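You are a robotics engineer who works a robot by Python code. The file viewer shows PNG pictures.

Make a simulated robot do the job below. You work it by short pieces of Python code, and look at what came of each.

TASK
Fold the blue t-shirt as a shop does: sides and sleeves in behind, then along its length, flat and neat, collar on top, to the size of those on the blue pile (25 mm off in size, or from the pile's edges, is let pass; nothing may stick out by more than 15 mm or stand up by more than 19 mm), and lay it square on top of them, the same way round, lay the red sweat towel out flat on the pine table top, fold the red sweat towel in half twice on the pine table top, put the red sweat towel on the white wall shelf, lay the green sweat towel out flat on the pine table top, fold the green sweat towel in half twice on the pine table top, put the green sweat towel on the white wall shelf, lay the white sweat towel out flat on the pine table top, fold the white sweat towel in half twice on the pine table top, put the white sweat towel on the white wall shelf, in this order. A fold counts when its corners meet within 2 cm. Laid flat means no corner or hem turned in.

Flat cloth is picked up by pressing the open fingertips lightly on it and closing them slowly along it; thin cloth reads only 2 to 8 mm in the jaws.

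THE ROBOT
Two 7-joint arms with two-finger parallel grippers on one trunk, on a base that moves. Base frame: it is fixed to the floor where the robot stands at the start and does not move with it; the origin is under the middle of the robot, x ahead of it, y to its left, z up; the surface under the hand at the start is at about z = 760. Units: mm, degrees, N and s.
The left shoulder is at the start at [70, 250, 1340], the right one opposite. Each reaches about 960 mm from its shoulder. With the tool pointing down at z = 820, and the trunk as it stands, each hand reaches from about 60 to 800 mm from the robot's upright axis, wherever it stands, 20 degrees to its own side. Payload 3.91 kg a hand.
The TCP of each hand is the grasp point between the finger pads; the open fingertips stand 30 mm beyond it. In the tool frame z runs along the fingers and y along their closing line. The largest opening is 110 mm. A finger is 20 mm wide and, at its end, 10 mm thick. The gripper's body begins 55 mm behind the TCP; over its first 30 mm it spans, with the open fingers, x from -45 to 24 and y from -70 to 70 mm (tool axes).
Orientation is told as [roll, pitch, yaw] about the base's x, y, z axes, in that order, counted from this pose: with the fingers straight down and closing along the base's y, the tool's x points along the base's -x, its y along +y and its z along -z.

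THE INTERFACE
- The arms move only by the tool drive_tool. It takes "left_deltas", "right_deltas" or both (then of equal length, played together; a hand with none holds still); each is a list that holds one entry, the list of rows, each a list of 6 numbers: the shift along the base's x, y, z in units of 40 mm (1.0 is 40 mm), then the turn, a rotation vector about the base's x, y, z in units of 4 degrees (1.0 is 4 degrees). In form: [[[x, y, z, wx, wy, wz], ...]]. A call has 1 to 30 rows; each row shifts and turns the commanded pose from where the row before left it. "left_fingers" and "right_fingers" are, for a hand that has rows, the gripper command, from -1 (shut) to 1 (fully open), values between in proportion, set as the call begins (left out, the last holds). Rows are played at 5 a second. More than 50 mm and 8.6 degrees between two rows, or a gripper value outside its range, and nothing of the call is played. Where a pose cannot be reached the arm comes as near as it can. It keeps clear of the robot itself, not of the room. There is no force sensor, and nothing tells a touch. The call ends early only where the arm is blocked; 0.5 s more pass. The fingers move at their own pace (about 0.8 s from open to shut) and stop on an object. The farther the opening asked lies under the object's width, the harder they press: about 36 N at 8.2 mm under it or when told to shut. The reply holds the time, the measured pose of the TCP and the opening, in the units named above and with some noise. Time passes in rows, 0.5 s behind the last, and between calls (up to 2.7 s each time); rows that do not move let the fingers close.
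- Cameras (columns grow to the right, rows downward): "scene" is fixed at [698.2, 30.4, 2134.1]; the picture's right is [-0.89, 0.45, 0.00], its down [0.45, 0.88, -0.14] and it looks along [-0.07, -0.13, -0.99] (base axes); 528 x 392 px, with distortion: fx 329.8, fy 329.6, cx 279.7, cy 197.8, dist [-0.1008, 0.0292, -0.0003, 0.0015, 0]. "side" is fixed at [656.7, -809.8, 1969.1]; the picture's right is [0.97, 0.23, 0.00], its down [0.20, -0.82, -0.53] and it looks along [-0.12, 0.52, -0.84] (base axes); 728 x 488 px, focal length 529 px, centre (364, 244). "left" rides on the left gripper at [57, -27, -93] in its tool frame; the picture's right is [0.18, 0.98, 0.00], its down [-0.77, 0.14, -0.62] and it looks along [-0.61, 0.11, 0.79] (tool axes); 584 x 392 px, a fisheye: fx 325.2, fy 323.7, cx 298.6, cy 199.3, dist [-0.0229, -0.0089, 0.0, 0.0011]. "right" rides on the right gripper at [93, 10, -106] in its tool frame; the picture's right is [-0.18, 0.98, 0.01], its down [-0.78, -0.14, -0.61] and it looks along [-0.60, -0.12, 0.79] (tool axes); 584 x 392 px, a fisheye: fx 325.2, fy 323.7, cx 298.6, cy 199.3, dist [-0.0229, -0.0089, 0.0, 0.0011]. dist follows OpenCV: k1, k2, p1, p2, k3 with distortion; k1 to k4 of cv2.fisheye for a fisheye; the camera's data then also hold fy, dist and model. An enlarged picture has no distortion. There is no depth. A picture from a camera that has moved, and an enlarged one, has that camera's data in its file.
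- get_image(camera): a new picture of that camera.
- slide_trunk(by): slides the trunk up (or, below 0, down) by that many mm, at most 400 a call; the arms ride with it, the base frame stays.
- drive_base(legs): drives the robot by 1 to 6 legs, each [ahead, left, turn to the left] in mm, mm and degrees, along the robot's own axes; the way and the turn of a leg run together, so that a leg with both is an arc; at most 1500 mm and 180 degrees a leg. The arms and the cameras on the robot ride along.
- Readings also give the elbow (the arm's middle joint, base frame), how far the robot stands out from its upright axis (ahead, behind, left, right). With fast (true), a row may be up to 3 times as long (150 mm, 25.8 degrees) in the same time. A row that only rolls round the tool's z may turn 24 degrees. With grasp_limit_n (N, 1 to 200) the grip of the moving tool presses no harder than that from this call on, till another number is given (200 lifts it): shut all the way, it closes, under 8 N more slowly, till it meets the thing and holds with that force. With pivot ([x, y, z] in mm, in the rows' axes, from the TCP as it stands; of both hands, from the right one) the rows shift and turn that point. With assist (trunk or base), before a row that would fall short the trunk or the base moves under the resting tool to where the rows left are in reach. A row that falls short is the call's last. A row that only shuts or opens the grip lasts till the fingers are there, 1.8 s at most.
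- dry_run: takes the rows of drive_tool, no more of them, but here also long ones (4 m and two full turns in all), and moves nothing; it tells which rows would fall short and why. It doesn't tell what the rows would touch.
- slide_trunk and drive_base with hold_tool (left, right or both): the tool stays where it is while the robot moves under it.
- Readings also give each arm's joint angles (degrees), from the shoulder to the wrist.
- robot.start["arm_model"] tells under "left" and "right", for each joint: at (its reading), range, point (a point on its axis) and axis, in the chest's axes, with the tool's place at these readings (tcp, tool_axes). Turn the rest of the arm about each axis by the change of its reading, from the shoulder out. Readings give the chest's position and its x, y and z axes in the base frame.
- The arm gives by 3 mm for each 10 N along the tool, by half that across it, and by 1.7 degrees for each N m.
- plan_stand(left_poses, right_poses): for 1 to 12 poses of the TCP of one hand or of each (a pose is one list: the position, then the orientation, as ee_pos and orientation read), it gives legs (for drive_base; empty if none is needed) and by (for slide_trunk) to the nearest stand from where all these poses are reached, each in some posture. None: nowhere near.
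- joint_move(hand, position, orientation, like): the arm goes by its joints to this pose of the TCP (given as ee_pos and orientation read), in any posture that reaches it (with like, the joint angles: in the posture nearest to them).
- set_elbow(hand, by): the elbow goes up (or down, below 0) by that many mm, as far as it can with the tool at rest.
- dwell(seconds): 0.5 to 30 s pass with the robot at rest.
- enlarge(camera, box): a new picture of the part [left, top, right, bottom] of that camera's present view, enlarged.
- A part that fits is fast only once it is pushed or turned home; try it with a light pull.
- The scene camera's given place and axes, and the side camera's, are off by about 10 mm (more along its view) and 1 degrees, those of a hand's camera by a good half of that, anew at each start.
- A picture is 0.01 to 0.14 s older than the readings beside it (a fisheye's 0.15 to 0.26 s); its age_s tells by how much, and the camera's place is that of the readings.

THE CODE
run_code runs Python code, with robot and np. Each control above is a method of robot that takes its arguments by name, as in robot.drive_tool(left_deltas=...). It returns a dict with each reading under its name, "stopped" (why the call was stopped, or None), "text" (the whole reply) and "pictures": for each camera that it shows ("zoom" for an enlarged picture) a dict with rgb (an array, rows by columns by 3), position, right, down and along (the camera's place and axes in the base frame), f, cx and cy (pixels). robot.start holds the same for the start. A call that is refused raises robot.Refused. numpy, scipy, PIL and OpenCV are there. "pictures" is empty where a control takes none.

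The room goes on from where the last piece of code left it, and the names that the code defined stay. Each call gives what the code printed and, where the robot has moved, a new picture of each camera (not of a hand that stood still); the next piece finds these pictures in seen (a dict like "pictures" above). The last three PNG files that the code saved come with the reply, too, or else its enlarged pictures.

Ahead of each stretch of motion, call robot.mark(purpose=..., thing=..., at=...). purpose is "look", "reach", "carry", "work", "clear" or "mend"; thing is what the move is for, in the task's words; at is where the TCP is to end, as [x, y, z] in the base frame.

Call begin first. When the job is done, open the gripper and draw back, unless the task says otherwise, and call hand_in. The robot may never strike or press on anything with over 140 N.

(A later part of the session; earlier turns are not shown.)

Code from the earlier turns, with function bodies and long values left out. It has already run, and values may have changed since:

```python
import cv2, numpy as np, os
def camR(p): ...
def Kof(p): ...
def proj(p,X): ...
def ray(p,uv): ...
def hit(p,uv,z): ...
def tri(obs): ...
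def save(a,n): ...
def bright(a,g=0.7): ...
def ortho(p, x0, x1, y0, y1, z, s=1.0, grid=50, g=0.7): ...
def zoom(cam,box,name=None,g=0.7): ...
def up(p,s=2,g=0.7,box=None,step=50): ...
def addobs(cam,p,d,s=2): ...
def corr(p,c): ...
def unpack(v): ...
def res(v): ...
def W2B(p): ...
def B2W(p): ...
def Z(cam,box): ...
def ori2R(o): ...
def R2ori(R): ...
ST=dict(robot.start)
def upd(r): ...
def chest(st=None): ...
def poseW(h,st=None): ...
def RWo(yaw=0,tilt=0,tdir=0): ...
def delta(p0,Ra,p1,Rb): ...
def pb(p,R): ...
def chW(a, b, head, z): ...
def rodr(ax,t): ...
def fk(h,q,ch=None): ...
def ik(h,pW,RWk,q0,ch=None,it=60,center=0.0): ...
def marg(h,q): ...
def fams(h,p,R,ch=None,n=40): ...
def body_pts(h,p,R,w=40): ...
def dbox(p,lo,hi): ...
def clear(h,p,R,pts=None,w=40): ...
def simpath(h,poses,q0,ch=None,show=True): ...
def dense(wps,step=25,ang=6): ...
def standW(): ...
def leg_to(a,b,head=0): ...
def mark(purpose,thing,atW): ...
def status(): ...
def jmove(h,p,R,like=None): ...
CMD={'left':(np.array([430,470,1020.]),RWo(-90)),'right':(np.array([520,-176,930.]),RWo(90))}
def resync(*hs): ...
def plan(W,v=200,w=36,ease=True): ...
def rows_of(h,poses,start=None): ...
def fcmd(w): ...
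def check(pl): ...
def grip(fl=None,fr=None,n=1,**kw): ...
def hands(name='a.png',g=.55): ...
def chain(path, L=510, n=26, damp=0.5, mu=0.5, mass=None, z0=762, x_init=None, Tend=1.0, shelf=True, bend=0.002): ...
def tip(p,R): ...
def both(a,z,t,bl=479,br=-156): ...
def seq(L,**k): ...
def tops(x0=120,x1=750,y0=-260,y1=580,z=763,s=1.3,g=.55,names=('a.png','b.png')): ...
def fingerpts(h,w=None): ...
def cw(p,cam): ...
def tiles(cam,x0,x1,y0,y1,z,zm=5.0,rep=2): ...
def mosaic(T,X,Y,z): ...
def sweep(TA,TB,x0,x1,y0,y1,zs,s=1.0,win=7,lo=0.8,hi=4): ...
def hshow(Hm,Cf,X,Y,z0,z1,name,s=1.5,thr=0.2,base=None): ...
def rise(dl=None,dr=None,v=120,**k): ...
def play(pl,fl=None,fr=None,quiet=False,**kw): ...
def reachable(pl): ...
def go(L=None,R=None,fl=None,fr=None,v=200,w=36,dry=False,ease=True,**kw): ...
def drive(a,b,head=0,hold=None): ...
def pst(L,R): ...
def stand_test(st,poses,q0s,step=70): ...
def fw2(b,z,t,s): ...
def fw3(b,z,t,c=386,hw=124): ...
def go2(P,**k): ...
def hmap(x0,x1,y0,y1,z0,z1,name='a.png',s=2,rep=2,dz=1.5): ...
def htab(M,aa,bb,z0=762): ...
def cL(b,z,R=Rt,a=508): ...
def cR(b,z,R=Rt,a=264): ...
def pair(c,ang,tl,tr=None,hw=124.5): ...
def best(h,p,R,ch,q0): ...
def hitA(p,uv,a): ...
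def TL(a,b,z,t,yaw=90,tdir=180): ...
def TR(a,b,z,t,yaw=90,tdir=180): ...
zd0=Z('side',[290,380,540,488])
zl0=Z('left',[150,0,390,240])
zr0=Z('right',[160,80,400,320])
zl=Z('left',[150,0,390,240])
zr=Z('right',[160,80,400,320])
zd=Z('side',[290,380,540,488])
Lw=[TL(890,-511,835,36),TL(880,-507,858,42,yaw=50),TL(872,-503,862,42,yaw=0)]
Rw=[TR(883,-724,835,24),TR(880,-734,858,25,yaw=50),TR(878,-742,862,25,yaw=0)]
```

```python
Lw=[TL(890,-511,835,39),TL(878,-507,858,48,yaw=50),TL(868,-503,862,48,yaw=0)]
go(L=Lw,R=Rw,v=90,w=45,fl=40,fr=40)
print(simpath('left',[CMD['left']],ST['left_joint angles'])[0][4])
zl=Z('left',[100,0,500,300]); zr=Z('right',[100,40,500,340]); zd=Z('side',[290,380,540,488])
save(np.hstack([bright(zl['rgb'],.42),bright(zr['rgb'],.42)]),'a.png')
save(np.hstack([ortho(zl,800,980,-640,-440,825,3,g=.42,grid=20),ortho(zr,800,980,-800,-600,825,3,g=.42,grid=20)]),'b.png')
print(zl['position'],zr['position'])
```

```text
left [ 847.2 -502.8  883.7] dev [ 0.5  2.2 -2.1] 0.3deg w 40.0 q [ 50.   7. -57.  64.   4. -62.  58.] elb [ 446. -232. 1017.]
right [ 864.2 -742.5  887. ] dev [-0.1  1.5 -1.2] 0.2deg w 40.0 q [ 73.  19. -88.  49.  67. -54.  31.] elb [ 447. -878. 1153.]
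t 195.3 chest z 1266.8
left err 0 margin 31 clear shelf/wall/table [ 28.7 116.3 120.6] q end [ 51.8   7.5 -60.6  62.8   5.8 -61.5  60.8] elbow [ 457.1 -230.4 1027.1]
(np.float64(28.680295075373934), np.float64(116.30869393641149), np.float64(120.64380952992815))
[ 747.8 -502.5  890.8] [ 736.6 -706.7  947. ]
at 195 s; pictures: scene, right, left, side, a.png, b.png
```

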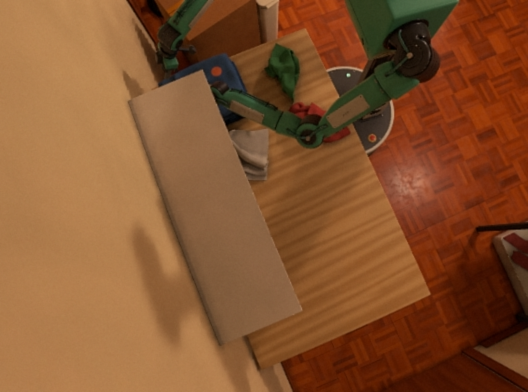

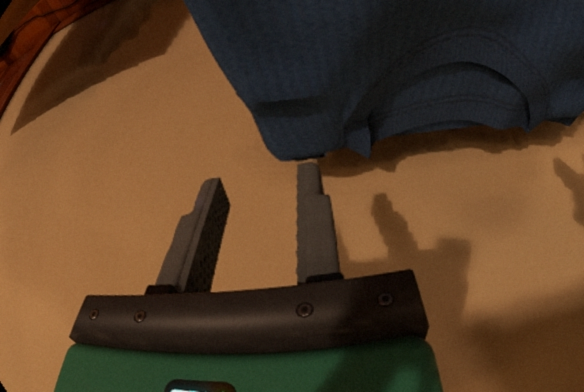

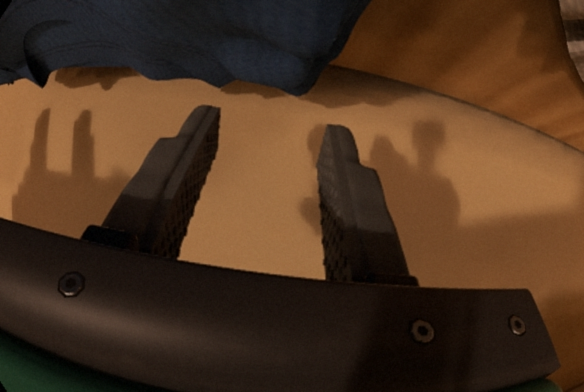

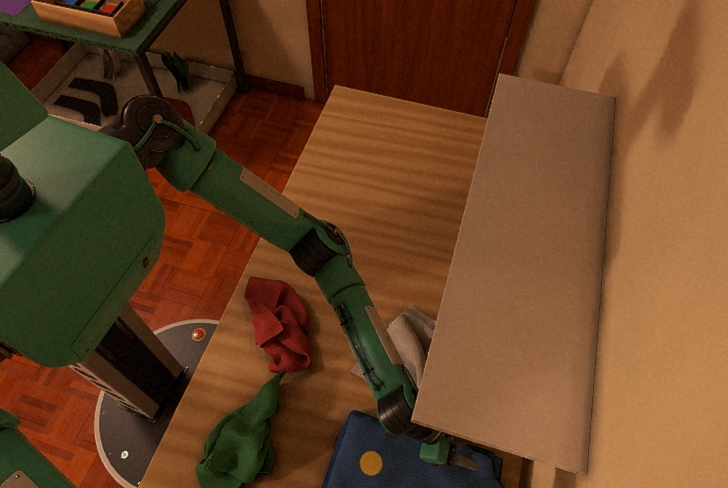

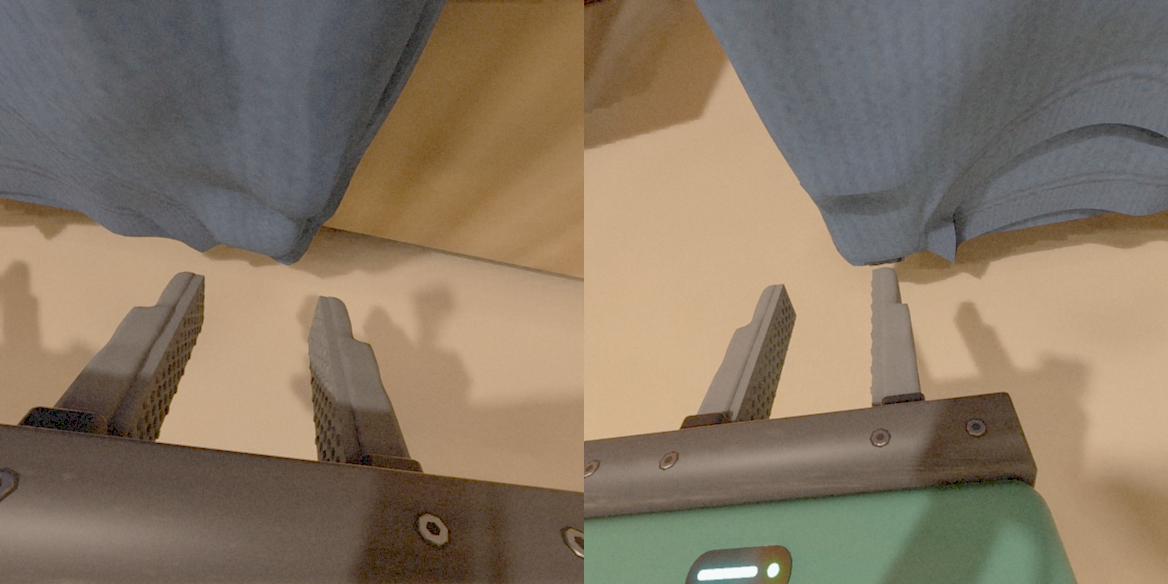

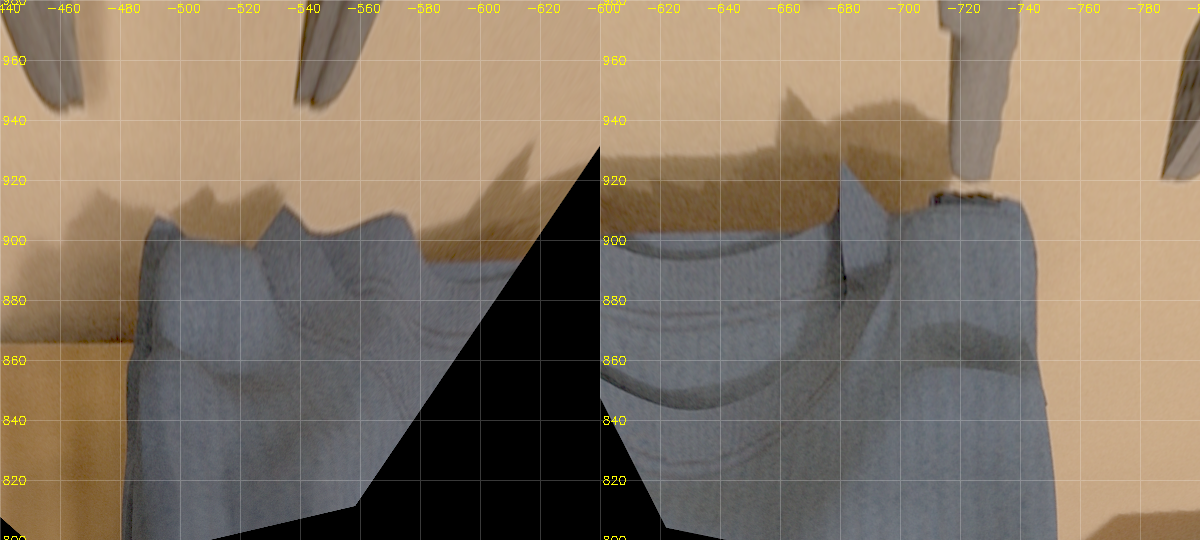

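```python
mark('mend','blue t-shirt',[868,-507,849])
gL=lambda a,b,z,t=32.5: TL(a,b,z,t,yaw=0,tdir=190.5)
gR=lambda a,b,z,t=22.8: TR(a,b,z,t,yaw=0,tdir=165)
go(L=[gL(882,-505,842,37),gL(884,-505,820)],R=[gR(886,-732,842),gR(888,-732,817.5)],fl=44,fr=44,v=60,w=25)
zl0=Z('left',[140,0,440,250]); zr0=Z('right',[140,60,420,300])
grip(0,0,n=4,grasp_limit_n=30)
zl=Z('left',[140,0,440,250]); zr=Z('right',[140,60,420,300]); zd=Z('side',[290,380,540,488])
save(np.vstack([np.hstack([bright(a['rgb'],.42),bright(b['rgb'],.42)]) for a,b in((zl0,zr0),(zl,zr))]),'a.png')
save(ortho(zd,560,980,-620,-440,818,2,g=.5),'c.png')
```

```text
left [ 869.3 -508.4  847.3] dev [ 0.2  1.5 -1.7] 0.3deg w 44.0 q [ 57.  -3. -54.  40.  15. -65.  46.] elb [ 470. -305. 1060.]
right [ 876.6 -728.8  843.8] dev [ 0.8  2.2 -0.4] 0.4deg w 44.0 q [ 71.   8. -89.  31.  66. -55.  26.] elb [ 461. -807. 1135.]
t 197.0 chest z 1266.8
left [ 869.9 -508.5  847.2] dev [ 0.8  1.5 -1.8] 0.5deg w 3.9 q [ 57.  -3. -54.  39.  15. -65.  46.] elb [ 470. -308. 1061.]
right [ 876.8 -729.7  843.8] dev [ 1.   1.3 -0.4] 0.6deg w 3.3 q [ 71.   8. -88.  31.  66. -55.  25.] elb [ 461. -807. 1135.]
t 199.2 chest z 1266.8
at 200 s; pictures: scene, right, left, side, a.png, c.png
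```

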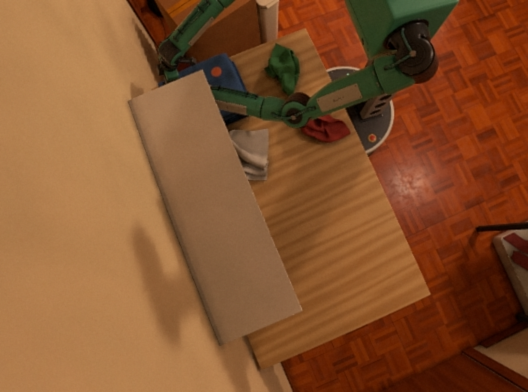

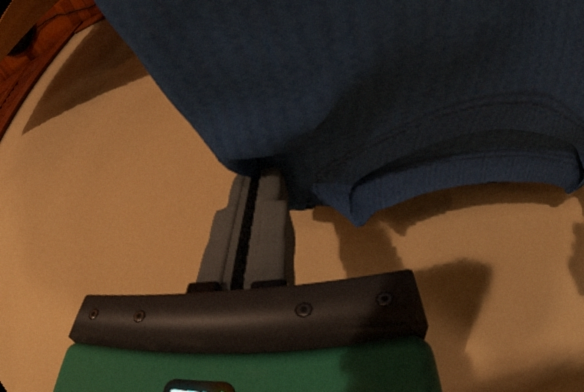

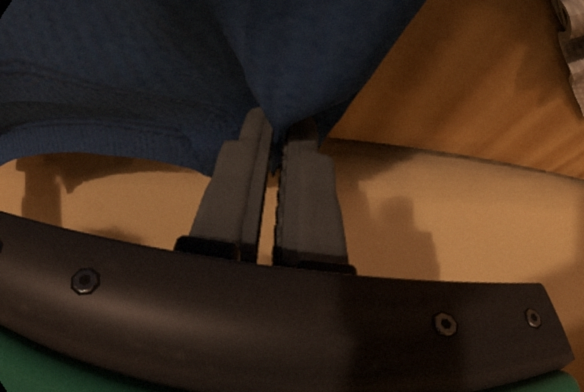

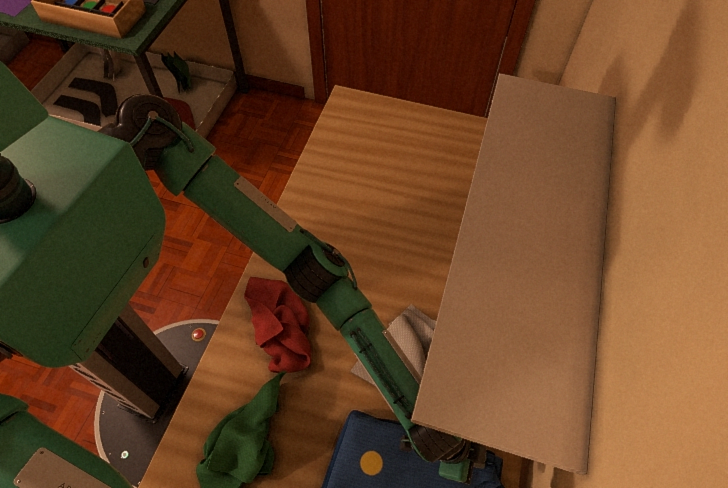

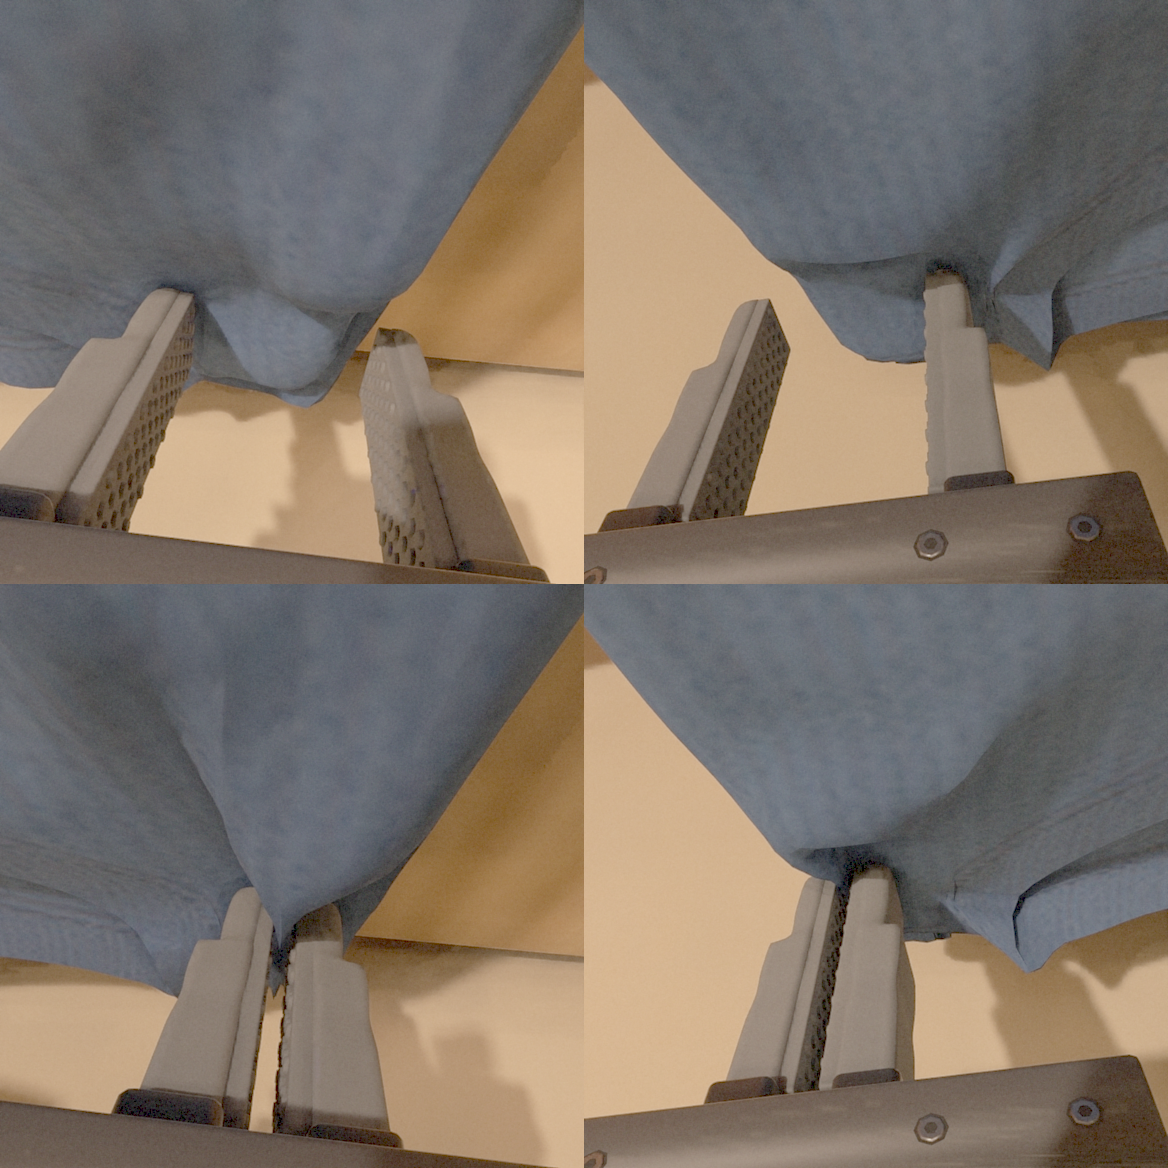

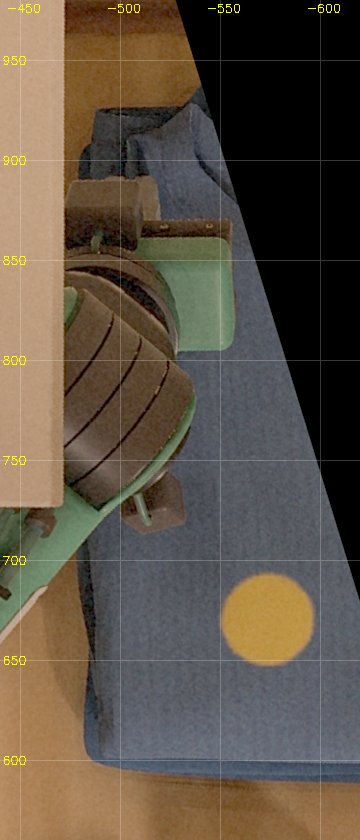

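```python
mark('mend','blue t-shirt',[884,-503,862])
go(L=[gL(886,-504,834,36),gL(900,-501,835,38)],R=[gR(889,-733,832,24),gR(900,-734,833,25)],v=35,w=25)
zl=Z('left',[140,0,440,250]); zr=Z('right',[140,60,420,300]); zd=Z('side',[290,380,540,488])
save(np.hstack([bright(zl['rgb'],.42),bright(zr['rgb'],.42)]),'a.png')
save(ortho(zd,560,980,-620,-440,818,2,g=.5),'c.png')
zz=Z('side',[460,440,530,488]); save(bright(zz['rgb'],.42),'b.png')
```

```text
left [ 883.  -505.5  860.3] dev [ 0.2  0.9 -2. ] 0.6deg w 3.9 q [ 57.  -2. -55.  40.  11. -62.  49.] elb [ 471. -303. 1061.]
right [ 887.6 -731.1  858.4] dev [ 0.9  1.6 -0.8] 0.6deg w 3.3 q [ 72.   8. -88.  31.  64. -54.  26.] elb [ 463. -807. 1141.]
t 200.8 chest z 1266.8
at 201 s; pictures: scene, right, left, side, a.png, c.png, b.png
```

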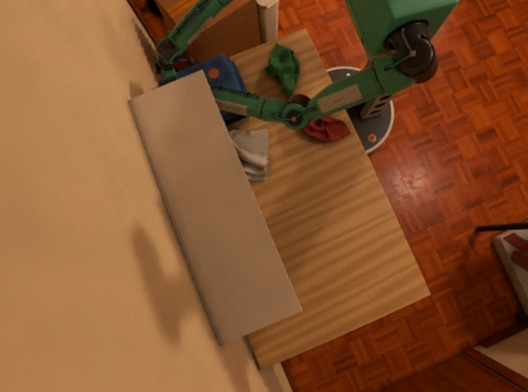

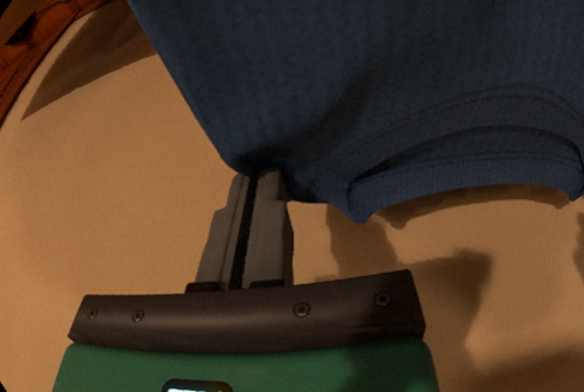

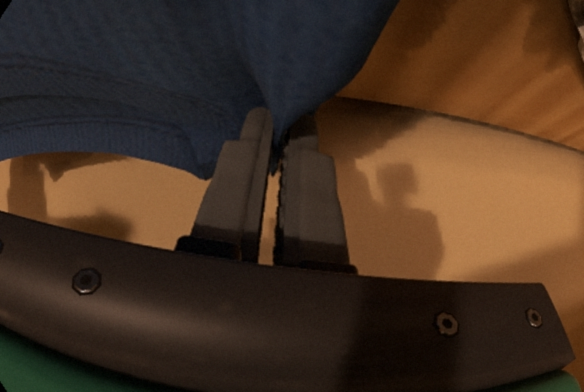

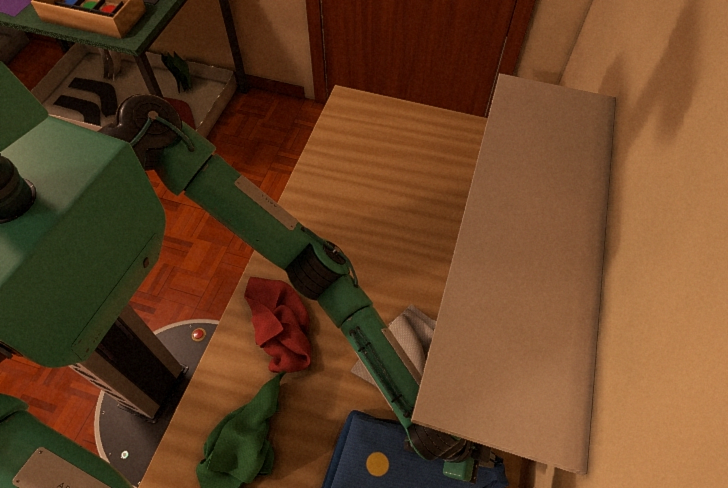

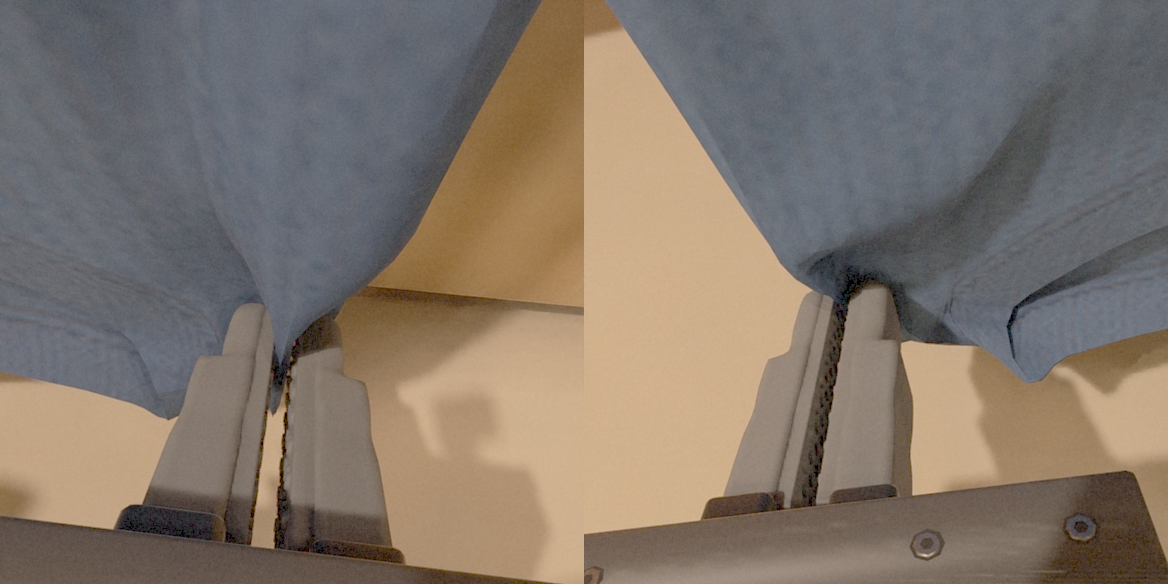

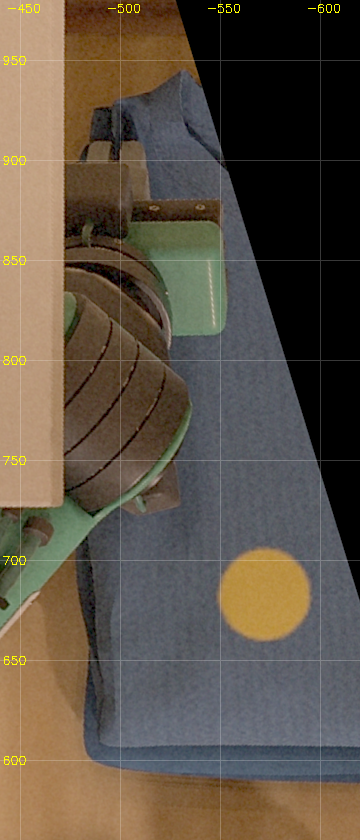

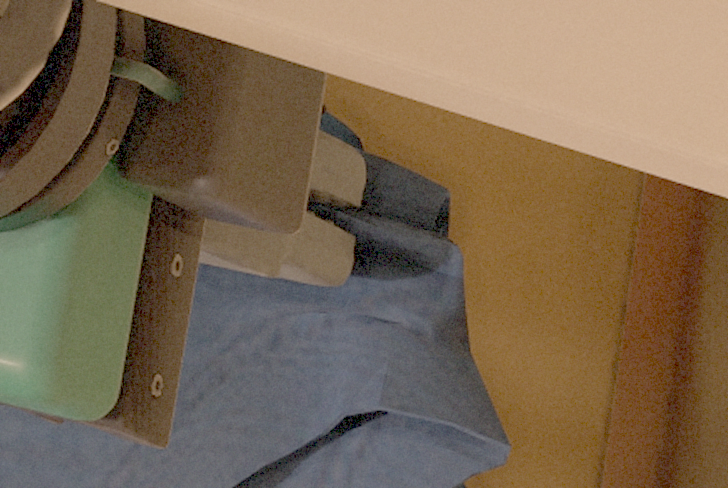

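```python
mark('clear','blue t-shirt',[770,-480,925])
go(L=[gL(900,-496,831,38),gL(900,-484,833,40)],R=[gR(900,-739,829,25),gR(900,-752,831,25)],fl=24,fr=24,v=40,w=25)
Lw=[TL(888,-480,862,48,yaw=0),TL(800,-480,890,50,yaw=0)]
Rw=[TR(890,-752,870,25,yaw=0),TR(820,-745,930,14,yaw=0)]
pl=go(L=Lw,R=Rw,v=110,w=30,dry=True)
zl=Z('left',[100,0,500,300]); zr=Z('right',[100,40,500,340]); zd=Z('side',[290,380,540,488])
save(np.hstack([bright(zl['rgb'],.42),bright(zr['rgb'],.42)]),'a.png')
save(ortho(zd,560,980,-620,-440,818,2,g=.5),'c.png')
```

```text
left [ 882.8 -488.1  857.9] dev [ 0.8  1.5 -1.8] 0.8deg w 23.9 q [ 56.   0. -57.  44.  10. -62.  51.] elb [ 470. -282. 1054.]
right [ 887.2 -749.   856.9] dev [ 0.5  1.7 -0.3] 0.6deg w 24.3 q [ 71.   9. -88.  31.  65. -54.  24.] elb [ 462. -814. 1140.]
t 202.9 chest z 1267.6
left err 0 margin 26 clear shelf/wall/table [ 19.2  84.  111.1] q end [ 53.3  18.6 -71.4  83.8   8.2 -71.1  72.2] elbow [ 456.8 -155.8 1041.6]
right err 0 margin 31 clear shelf/wall/table [136.1  84.7 117.9] q end [ 75.2  24.8 -81.2  60.6  69.8 -73.5  31.6] elbow [ 437.7 -916.1 1176. ]
rows 8 dry: every row is in reach
at 203 s; pictures: scene, right, left, side, a.png, c.png
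```

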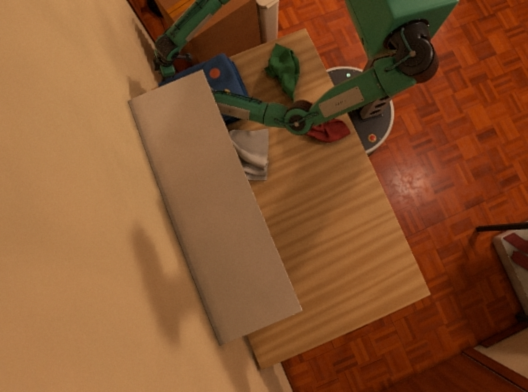

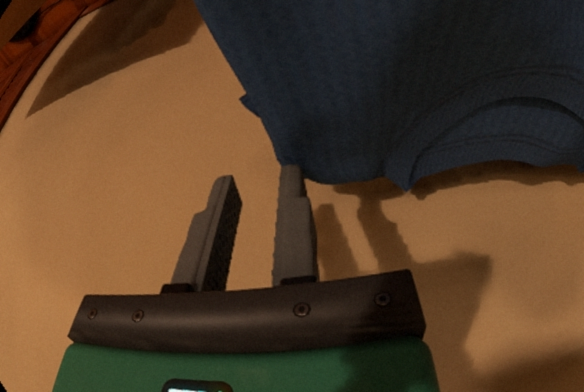

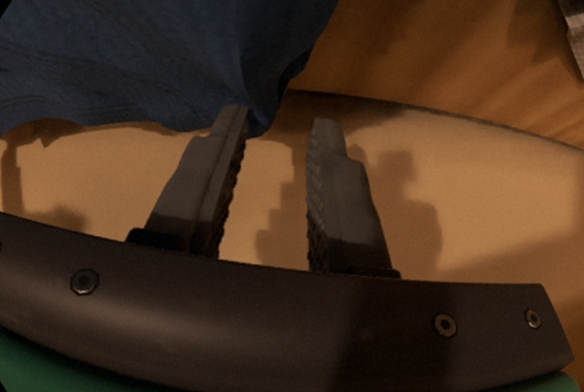

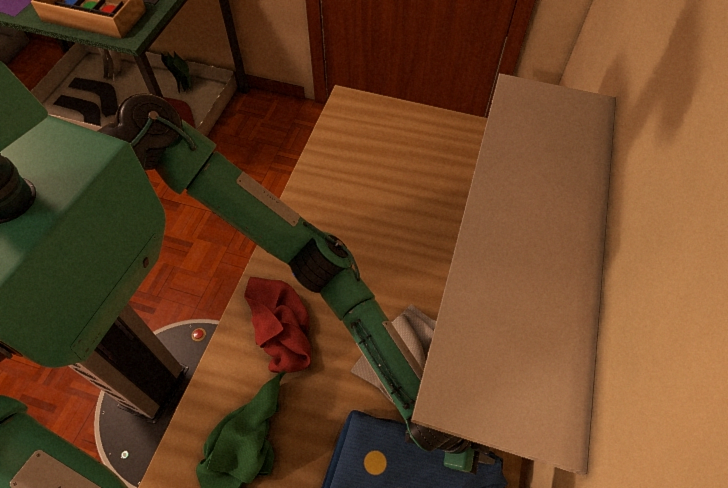

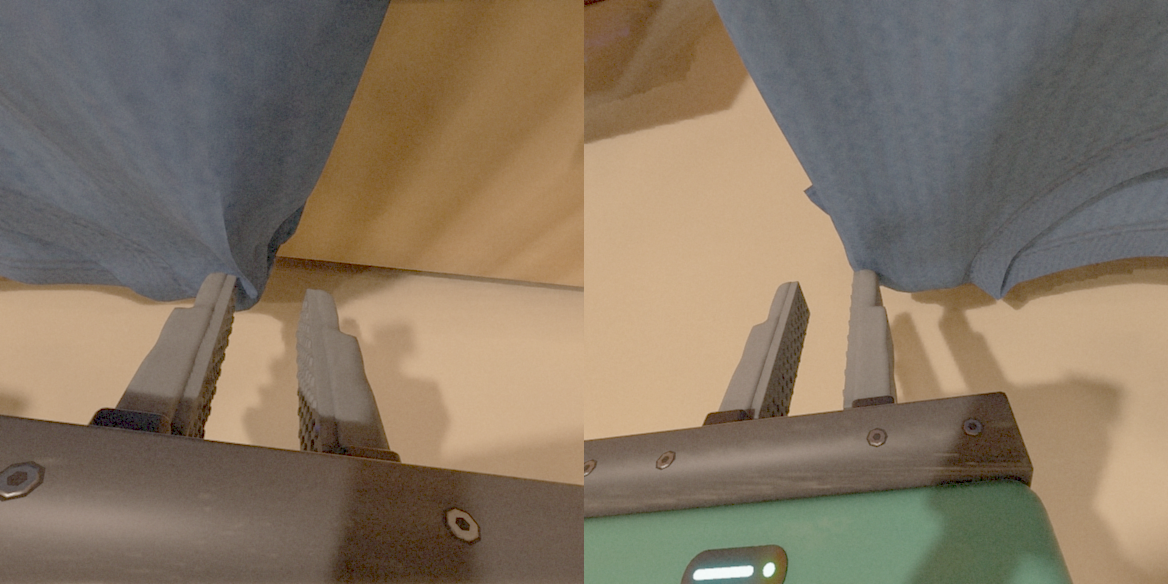

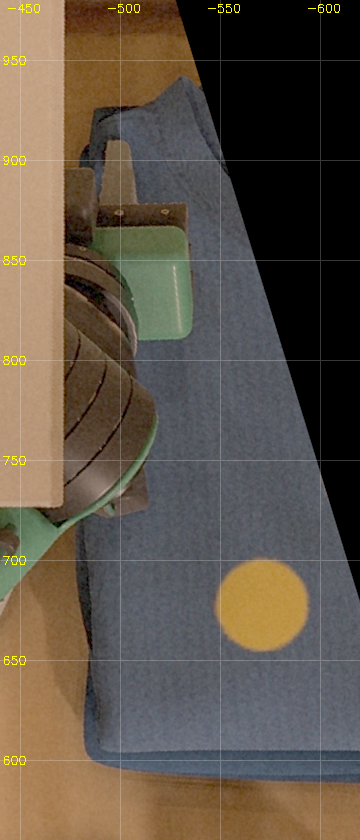

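```python
Lw=[TL(890,-480,860,48,yaw=0),TL(800,-480,888,50,yaw=0),TL(690,-480,950,14,yaw=0)]
Rw=[TR(890,-754,868,25,yaw=0),TR(810,-755,925,12,yaw=0),TR(715,-750,975,-8,yaw=0)]
pl=go(L=Lw,R=Rw,v=130,w=36,dry=True)
o=simpath('left',pl['left'],ST['left_joint angles']); print([int(x[4][0]) for x in o])
```

```text
left err 0 margin 26 clear shelf/wall/table [ 19.3  84.1 111.5] q end [ 77.8  22.9 -88.2  91.4  65.1 -83.6  74.7] elbow [ 514.8 -133.1 1187.9]
right err 0 margin 27 clear shelf/wall/table [138.   85.2 120.2] q end [ 86.8  29.4 -96.2  69.2  94.7 -88.2  34.5] elbow [ 432.9 -945.  1245.6]
rows 12 dry: every row is in reach
left err 0 margin 26 clear shelf/wall/table [ 19.3  84.1 111.5] q end [ 77.8  22.9 -88.2  91.4  65.1 -83.6  74.7] elbow [ 514.8 -133.1 1187.9]
[23, 26, 23, 25, 37, 52, 46, 39, 30, 26, 21, 19]
at 203 s; pictures: scene, side
```

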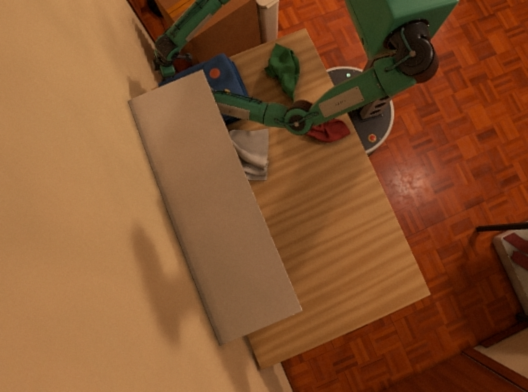

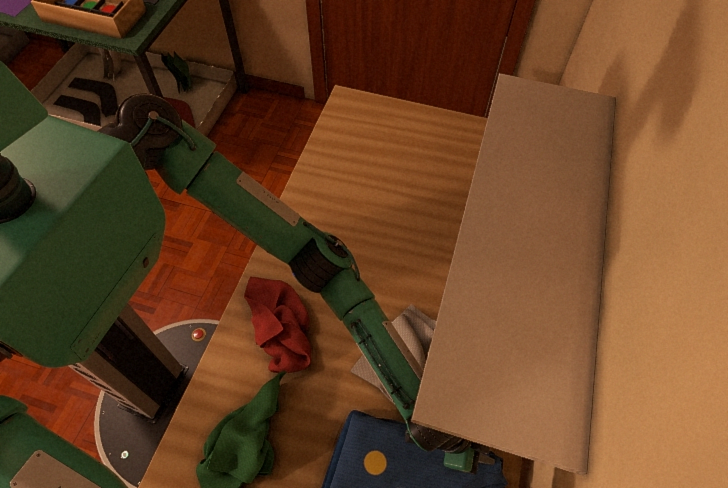

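```python
mark('clear','blue t-shirt',[683,-480,983])
play(pl)
pL=cw(robot.get_image(camera='left')['pictures']['left'],'left'); pR=cw(robot.get_image(camera='right')['pictures']['right'],'right')
save(np.hstack([bright(pL['rgb'],.45),bright(pR['rgb'],.45)]),'a.png')
save(np.hstack([ortho(p,560,990,-800,-430,822,1.7,g=.45) for p in (pL,pR)]),'b.png')
print(pL['position'],pR['position'])
```

```text
left [ 683.7 -480.5  981.6] dev [-0.1  1.5 -1.2] 0.2deg w 23.9 q [  49.   12.  -48.   92.   34. -108.   54.] elb [ 446. -196. 1020.]
right [ 718.3 -750.4 1002.3] dev [ 0.2  1.6 -1.4] 0.5deg w 24.3 q [ 81.  30. -86.  70.  88. -94.  35.] elb [ 426. -947. 1214.]
t 206.3 chest z 1267.1
[ 606.3 -478.6 1042.1] [ 644.5 -717.9 1124.1]
at 206 s; pictures: scene, right, left, side, a.png, b.png
```

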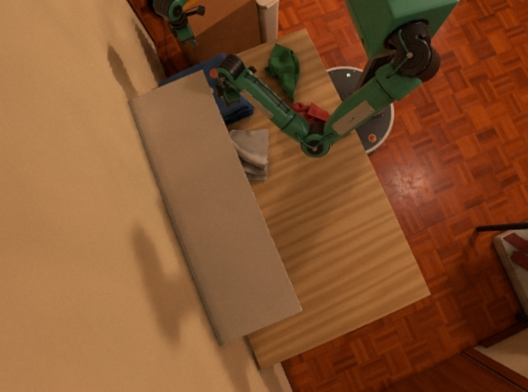

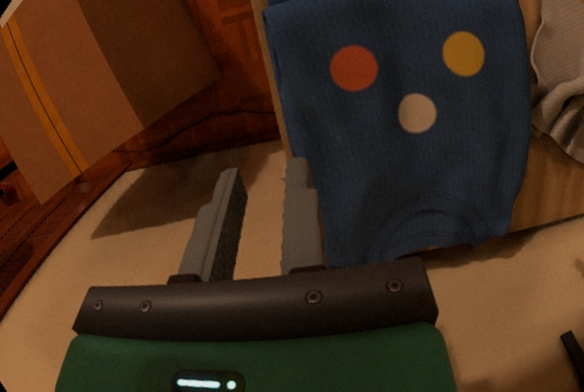

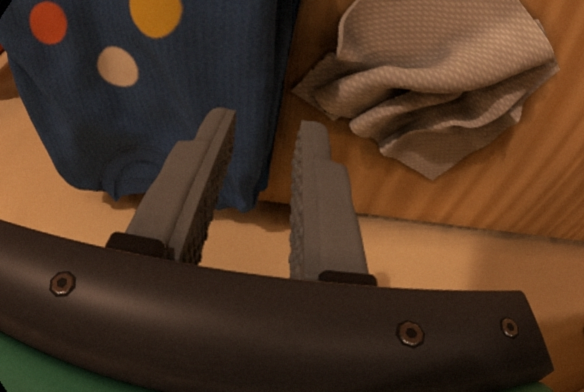

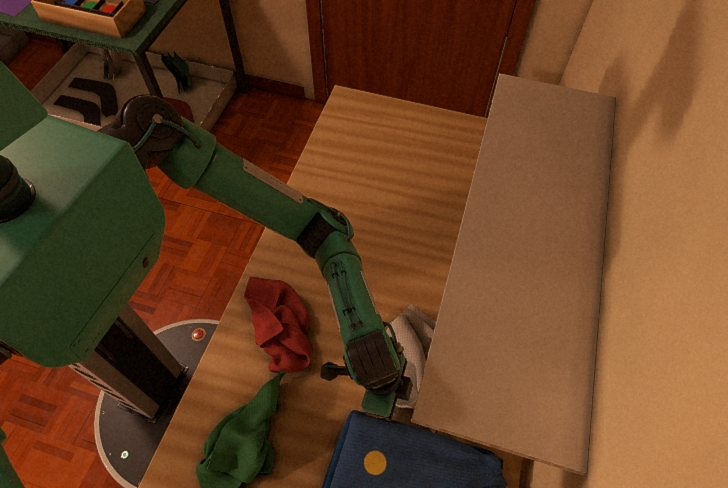

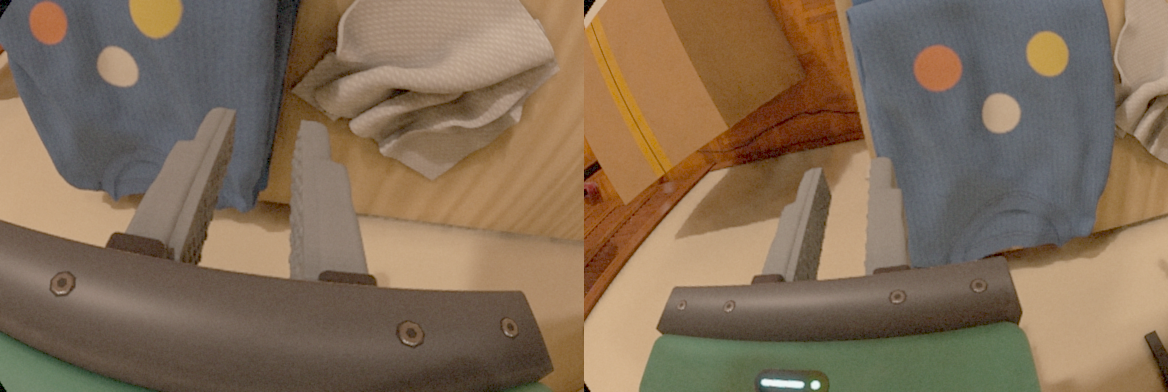

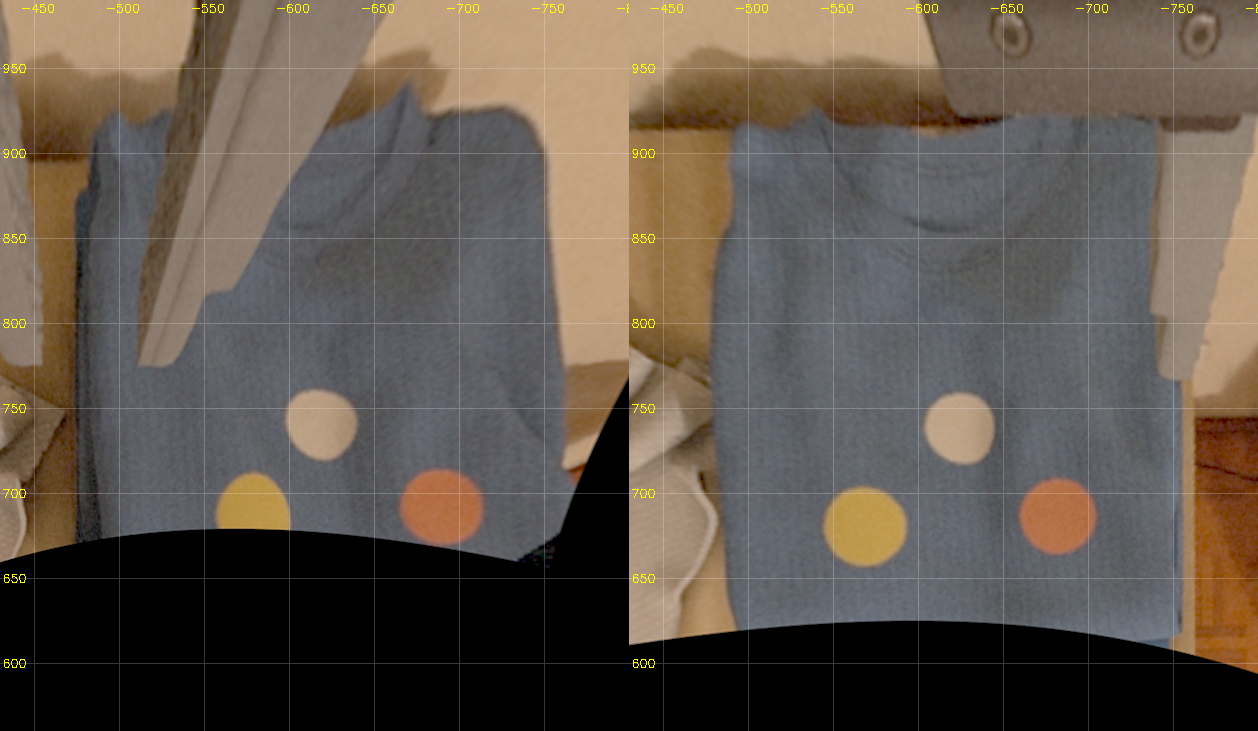

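```python
def tiles(cam,boxes): return [Z(cam,b) for b in boxes]
TLs=tiles('left',[[x,y,x+120,y+120] for x in(0,95,190) for y in(0,100)])
TRs=tiles('right',[[x,y,x+120,y+120] for x in(255,340,425) for y in(0,80,160)])
def samp(ts,X):
    acc=np.zeros(X.shape[:-1]);w=np.zeros(X.shape[:-1])
    for p in ts:
        uv=proj(p,X).astype(np.float32);g=p.setdefault('g',cv2.GaussianBlur(np.log(p['rgb'].astype(np.float32).mean(2)+4),(0,0),1.2))
        H,Wd=g.shape;m=np.clip(np.minimum(np.minimum(uv[...,0],Wd-1-uv[...,0]),np.minimum(uv[...,1],H-1-uv[...,1]))/30,0,1)
        acc+=m*cv2.remap(g,uv[...,0],uv[...,1],cv2.INTER_LINEAR);w+=m
    return (acc/np.maximum(w,1e-6)).astype(np.float32),w>0.05
xs=np.arange(960,640,-1.);ys=np.arange(-460,-780,-1.);Y,X=np.meshgrid(ys,xs)
A,_=samp(TLs,np.stack([X,Y,0*X+826],-1));B,_=samp(TRs,np.stack([X,Y,0*X+826],-1))
hp=lambda g:g-cv2.GaussianBlur(g,(0,0),8)
save(cv2.resize(np.clip(np.hstack([hp(A),hp(B)])*900+128,0,255).astype(np.uint8),None,fx=2,fy=2),'a.png')
```

```text
at 206 s; pictures: a.png
```

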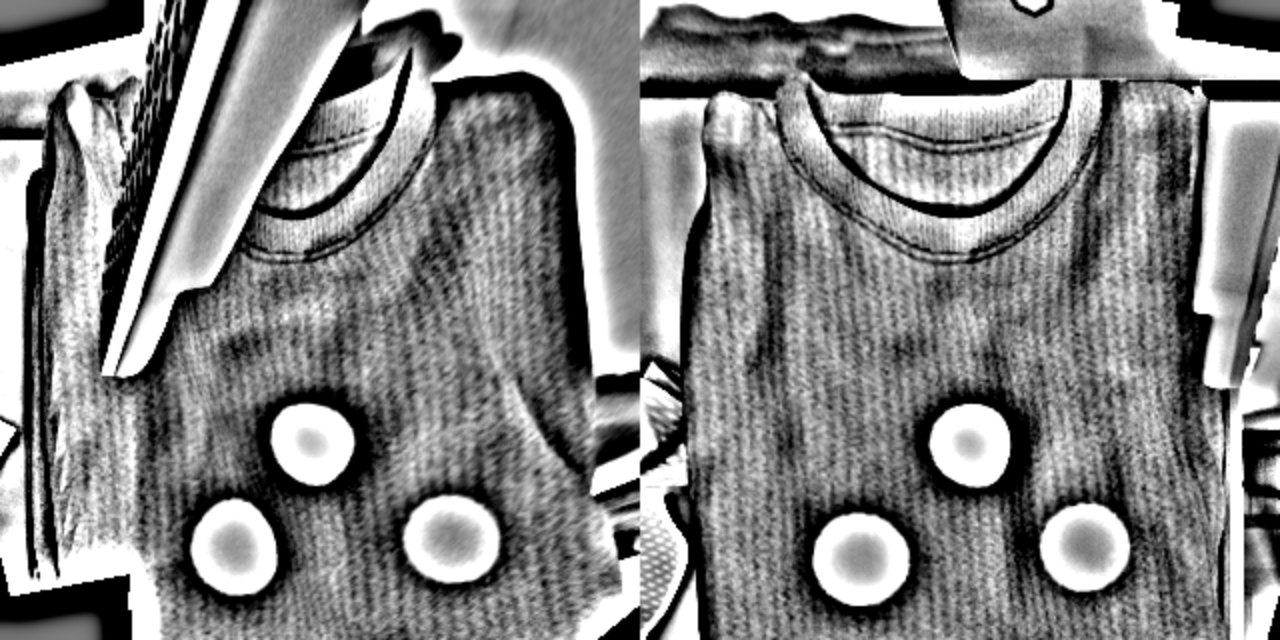

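```python
import linecache
src=''.join(linecache.getlines(sweep.__code__.co_filename))
exec(src[:src.index('def mosaic')])
def shifted(T,d): return [dict(q,position=np.array(q['position'])+d) for q in T]
best_=None;Cs=[]
zs=np.arange(802,852,1.0)
res=[]
for da in (-7,-5.5,-4,-2.5,-1,0.5):
    Hm,Cf,X,Y=sweep(shifted(TLs,[da,0,0]),TRs,660,940,-770,-470,zs,win=8,lo=1.3,hi=5)
    res.append((Hm,Cf)); print(da,np.median(Cf).round(3))
k=np.argmax([r[1] for r in res],0);Hm=np.take_along_axis(np.array([r[0] for r in res]),k[None],0)[0];Cf=np.max([r[1] for r in res],0)
hshow(Hm,Cf,X,Y,802,852,'a.png',s=2.2,thr=.3)
htab((Hm,Cf,X,Y),range(930,660,-15),range(-485,-765,-18),z0=800)
```

```text
-7 0.452
-5.5 0.479
-4 0.479
-2.5 0.446
-1 0.419
0.5 0.395
   b: -485 -503 -521 -539 -557 -575 -593 -611 -629 -647 -665 -683 -701 -719 -737 -755
 930:   16   21   18   13    .   51   51   46   13    5   12   12   13   15   14    .
 915:   16   20   13    .    .   13   13    6    5    8   10   13   13   21    7    .
 900:   51   15   14    .    .   16   31    .    7    8   10   14    .   21   26   25
 885:   51   12   15    .    .   14    9   22    7    9   13   16   23   27   27   28
 870:    7    .   21    .    .    .   21   14    9   11   14   17   25   28   29   29
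 855:    9   32   20   22    .    .   22   13   12   13   15   24   26   29   31   31
 840:   16   16   15   51   51    .   13   14   14   21   21   23   27   33   32   33
 825:   16   16   11    8    .    .   12   15   20   24   21   29   28   33   34   36
 810:   16   15    9   29    .   12   11   12   18   25   24   32   32   27   37   35
 795:   24   16   36   27    .   13   12   12   20   24   31   33   27   26   34   33
 780:   26   16    .   51   27   15   14   13   13   20   31   35   32   26   35   35
 765:   25   16   51    2    2    9   16   13   14   19   30   35   31   26   37    4
 750:   27   33   32   35   38   31   16   15   17   18   29   34   31   28   25   24
 735:   11   34   32   34   36    3   16   16   17   17   28   30   38   33   31   24
 720:   13   35   33   34   36   34   17   16   15   17   27   28   38    .   33    4
 705:   24   36   34   34   36   34   30   18   16   16   27   27   31    6    2    3
 690:   24   27   48   34   36   32   29    .   17   17   28   29   30   35    .   26
 675:   23   26   48   34   36   33   30   31   17   18   28   30   31   34   44   17
at 206 s; pictures: a.png
```

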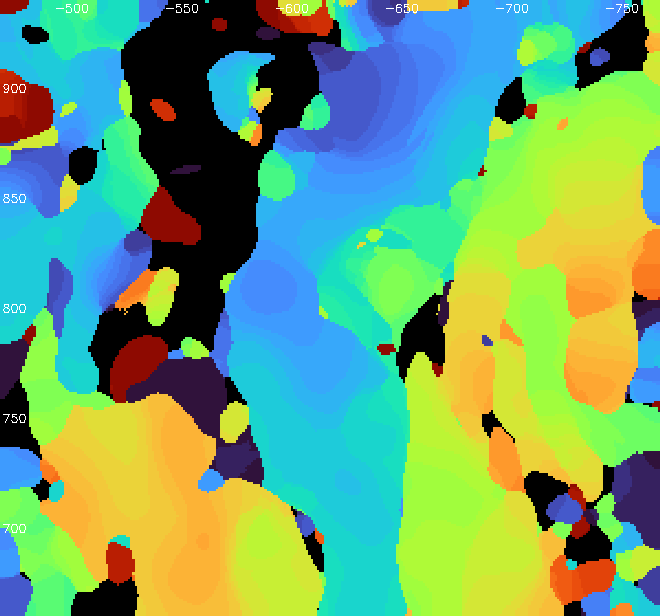

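```python
zc=Z('scene',[190,50,278,130]); save(bright(zc['rgb'],.42),'a.png')
zl=Z('left',[200,0,340,220]); save(bright(zl['rgb'],.4),'b.png')
zd=Z('side',[315,400,520,488]); save(bright(zd['rgb'],.42),'c.png')
```

```text
at 206 s; pictures: a.png, b.png, c.png
```

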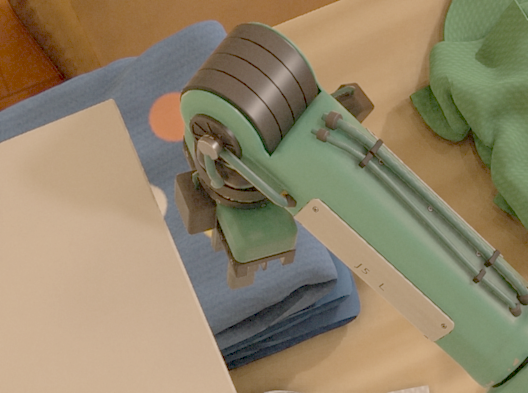

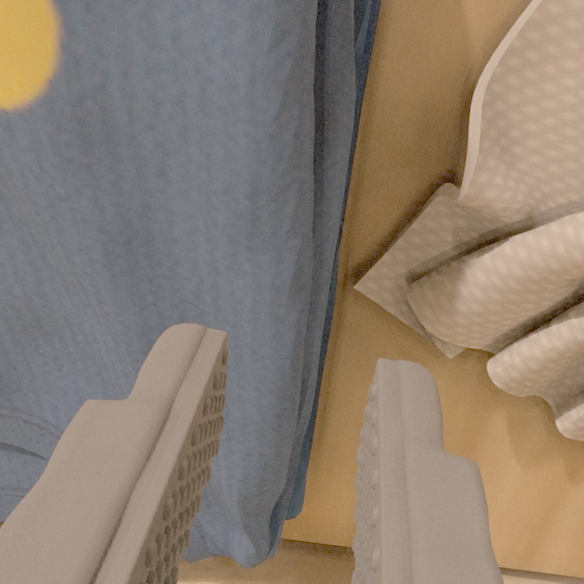

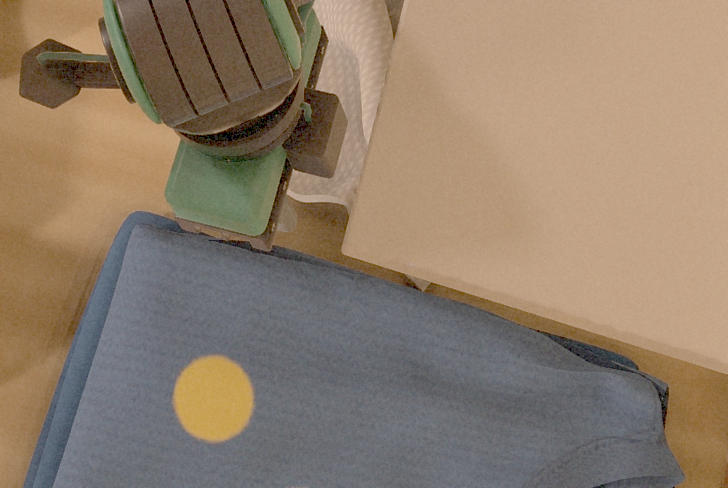

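```python
zc=Z('scene',[155,45,243,111]); zl=Z('left',[0,0,130,200]); zr=Z('right',[240,0,360,200])
save(np.hstack([ortho(p,590,940,-800,-700,822,3,g=.42,grid=20) for p in (zc,zl,zr)]),'a.png')
print(zc['position'],zl['position'],zr['position'])
```

```text
[ 702.2   86.5 2131. ] [ 606.3 -478.6 1042.1] [ 644.5 -717.9 1124.1]
at 206 s; pictures: a.png
```

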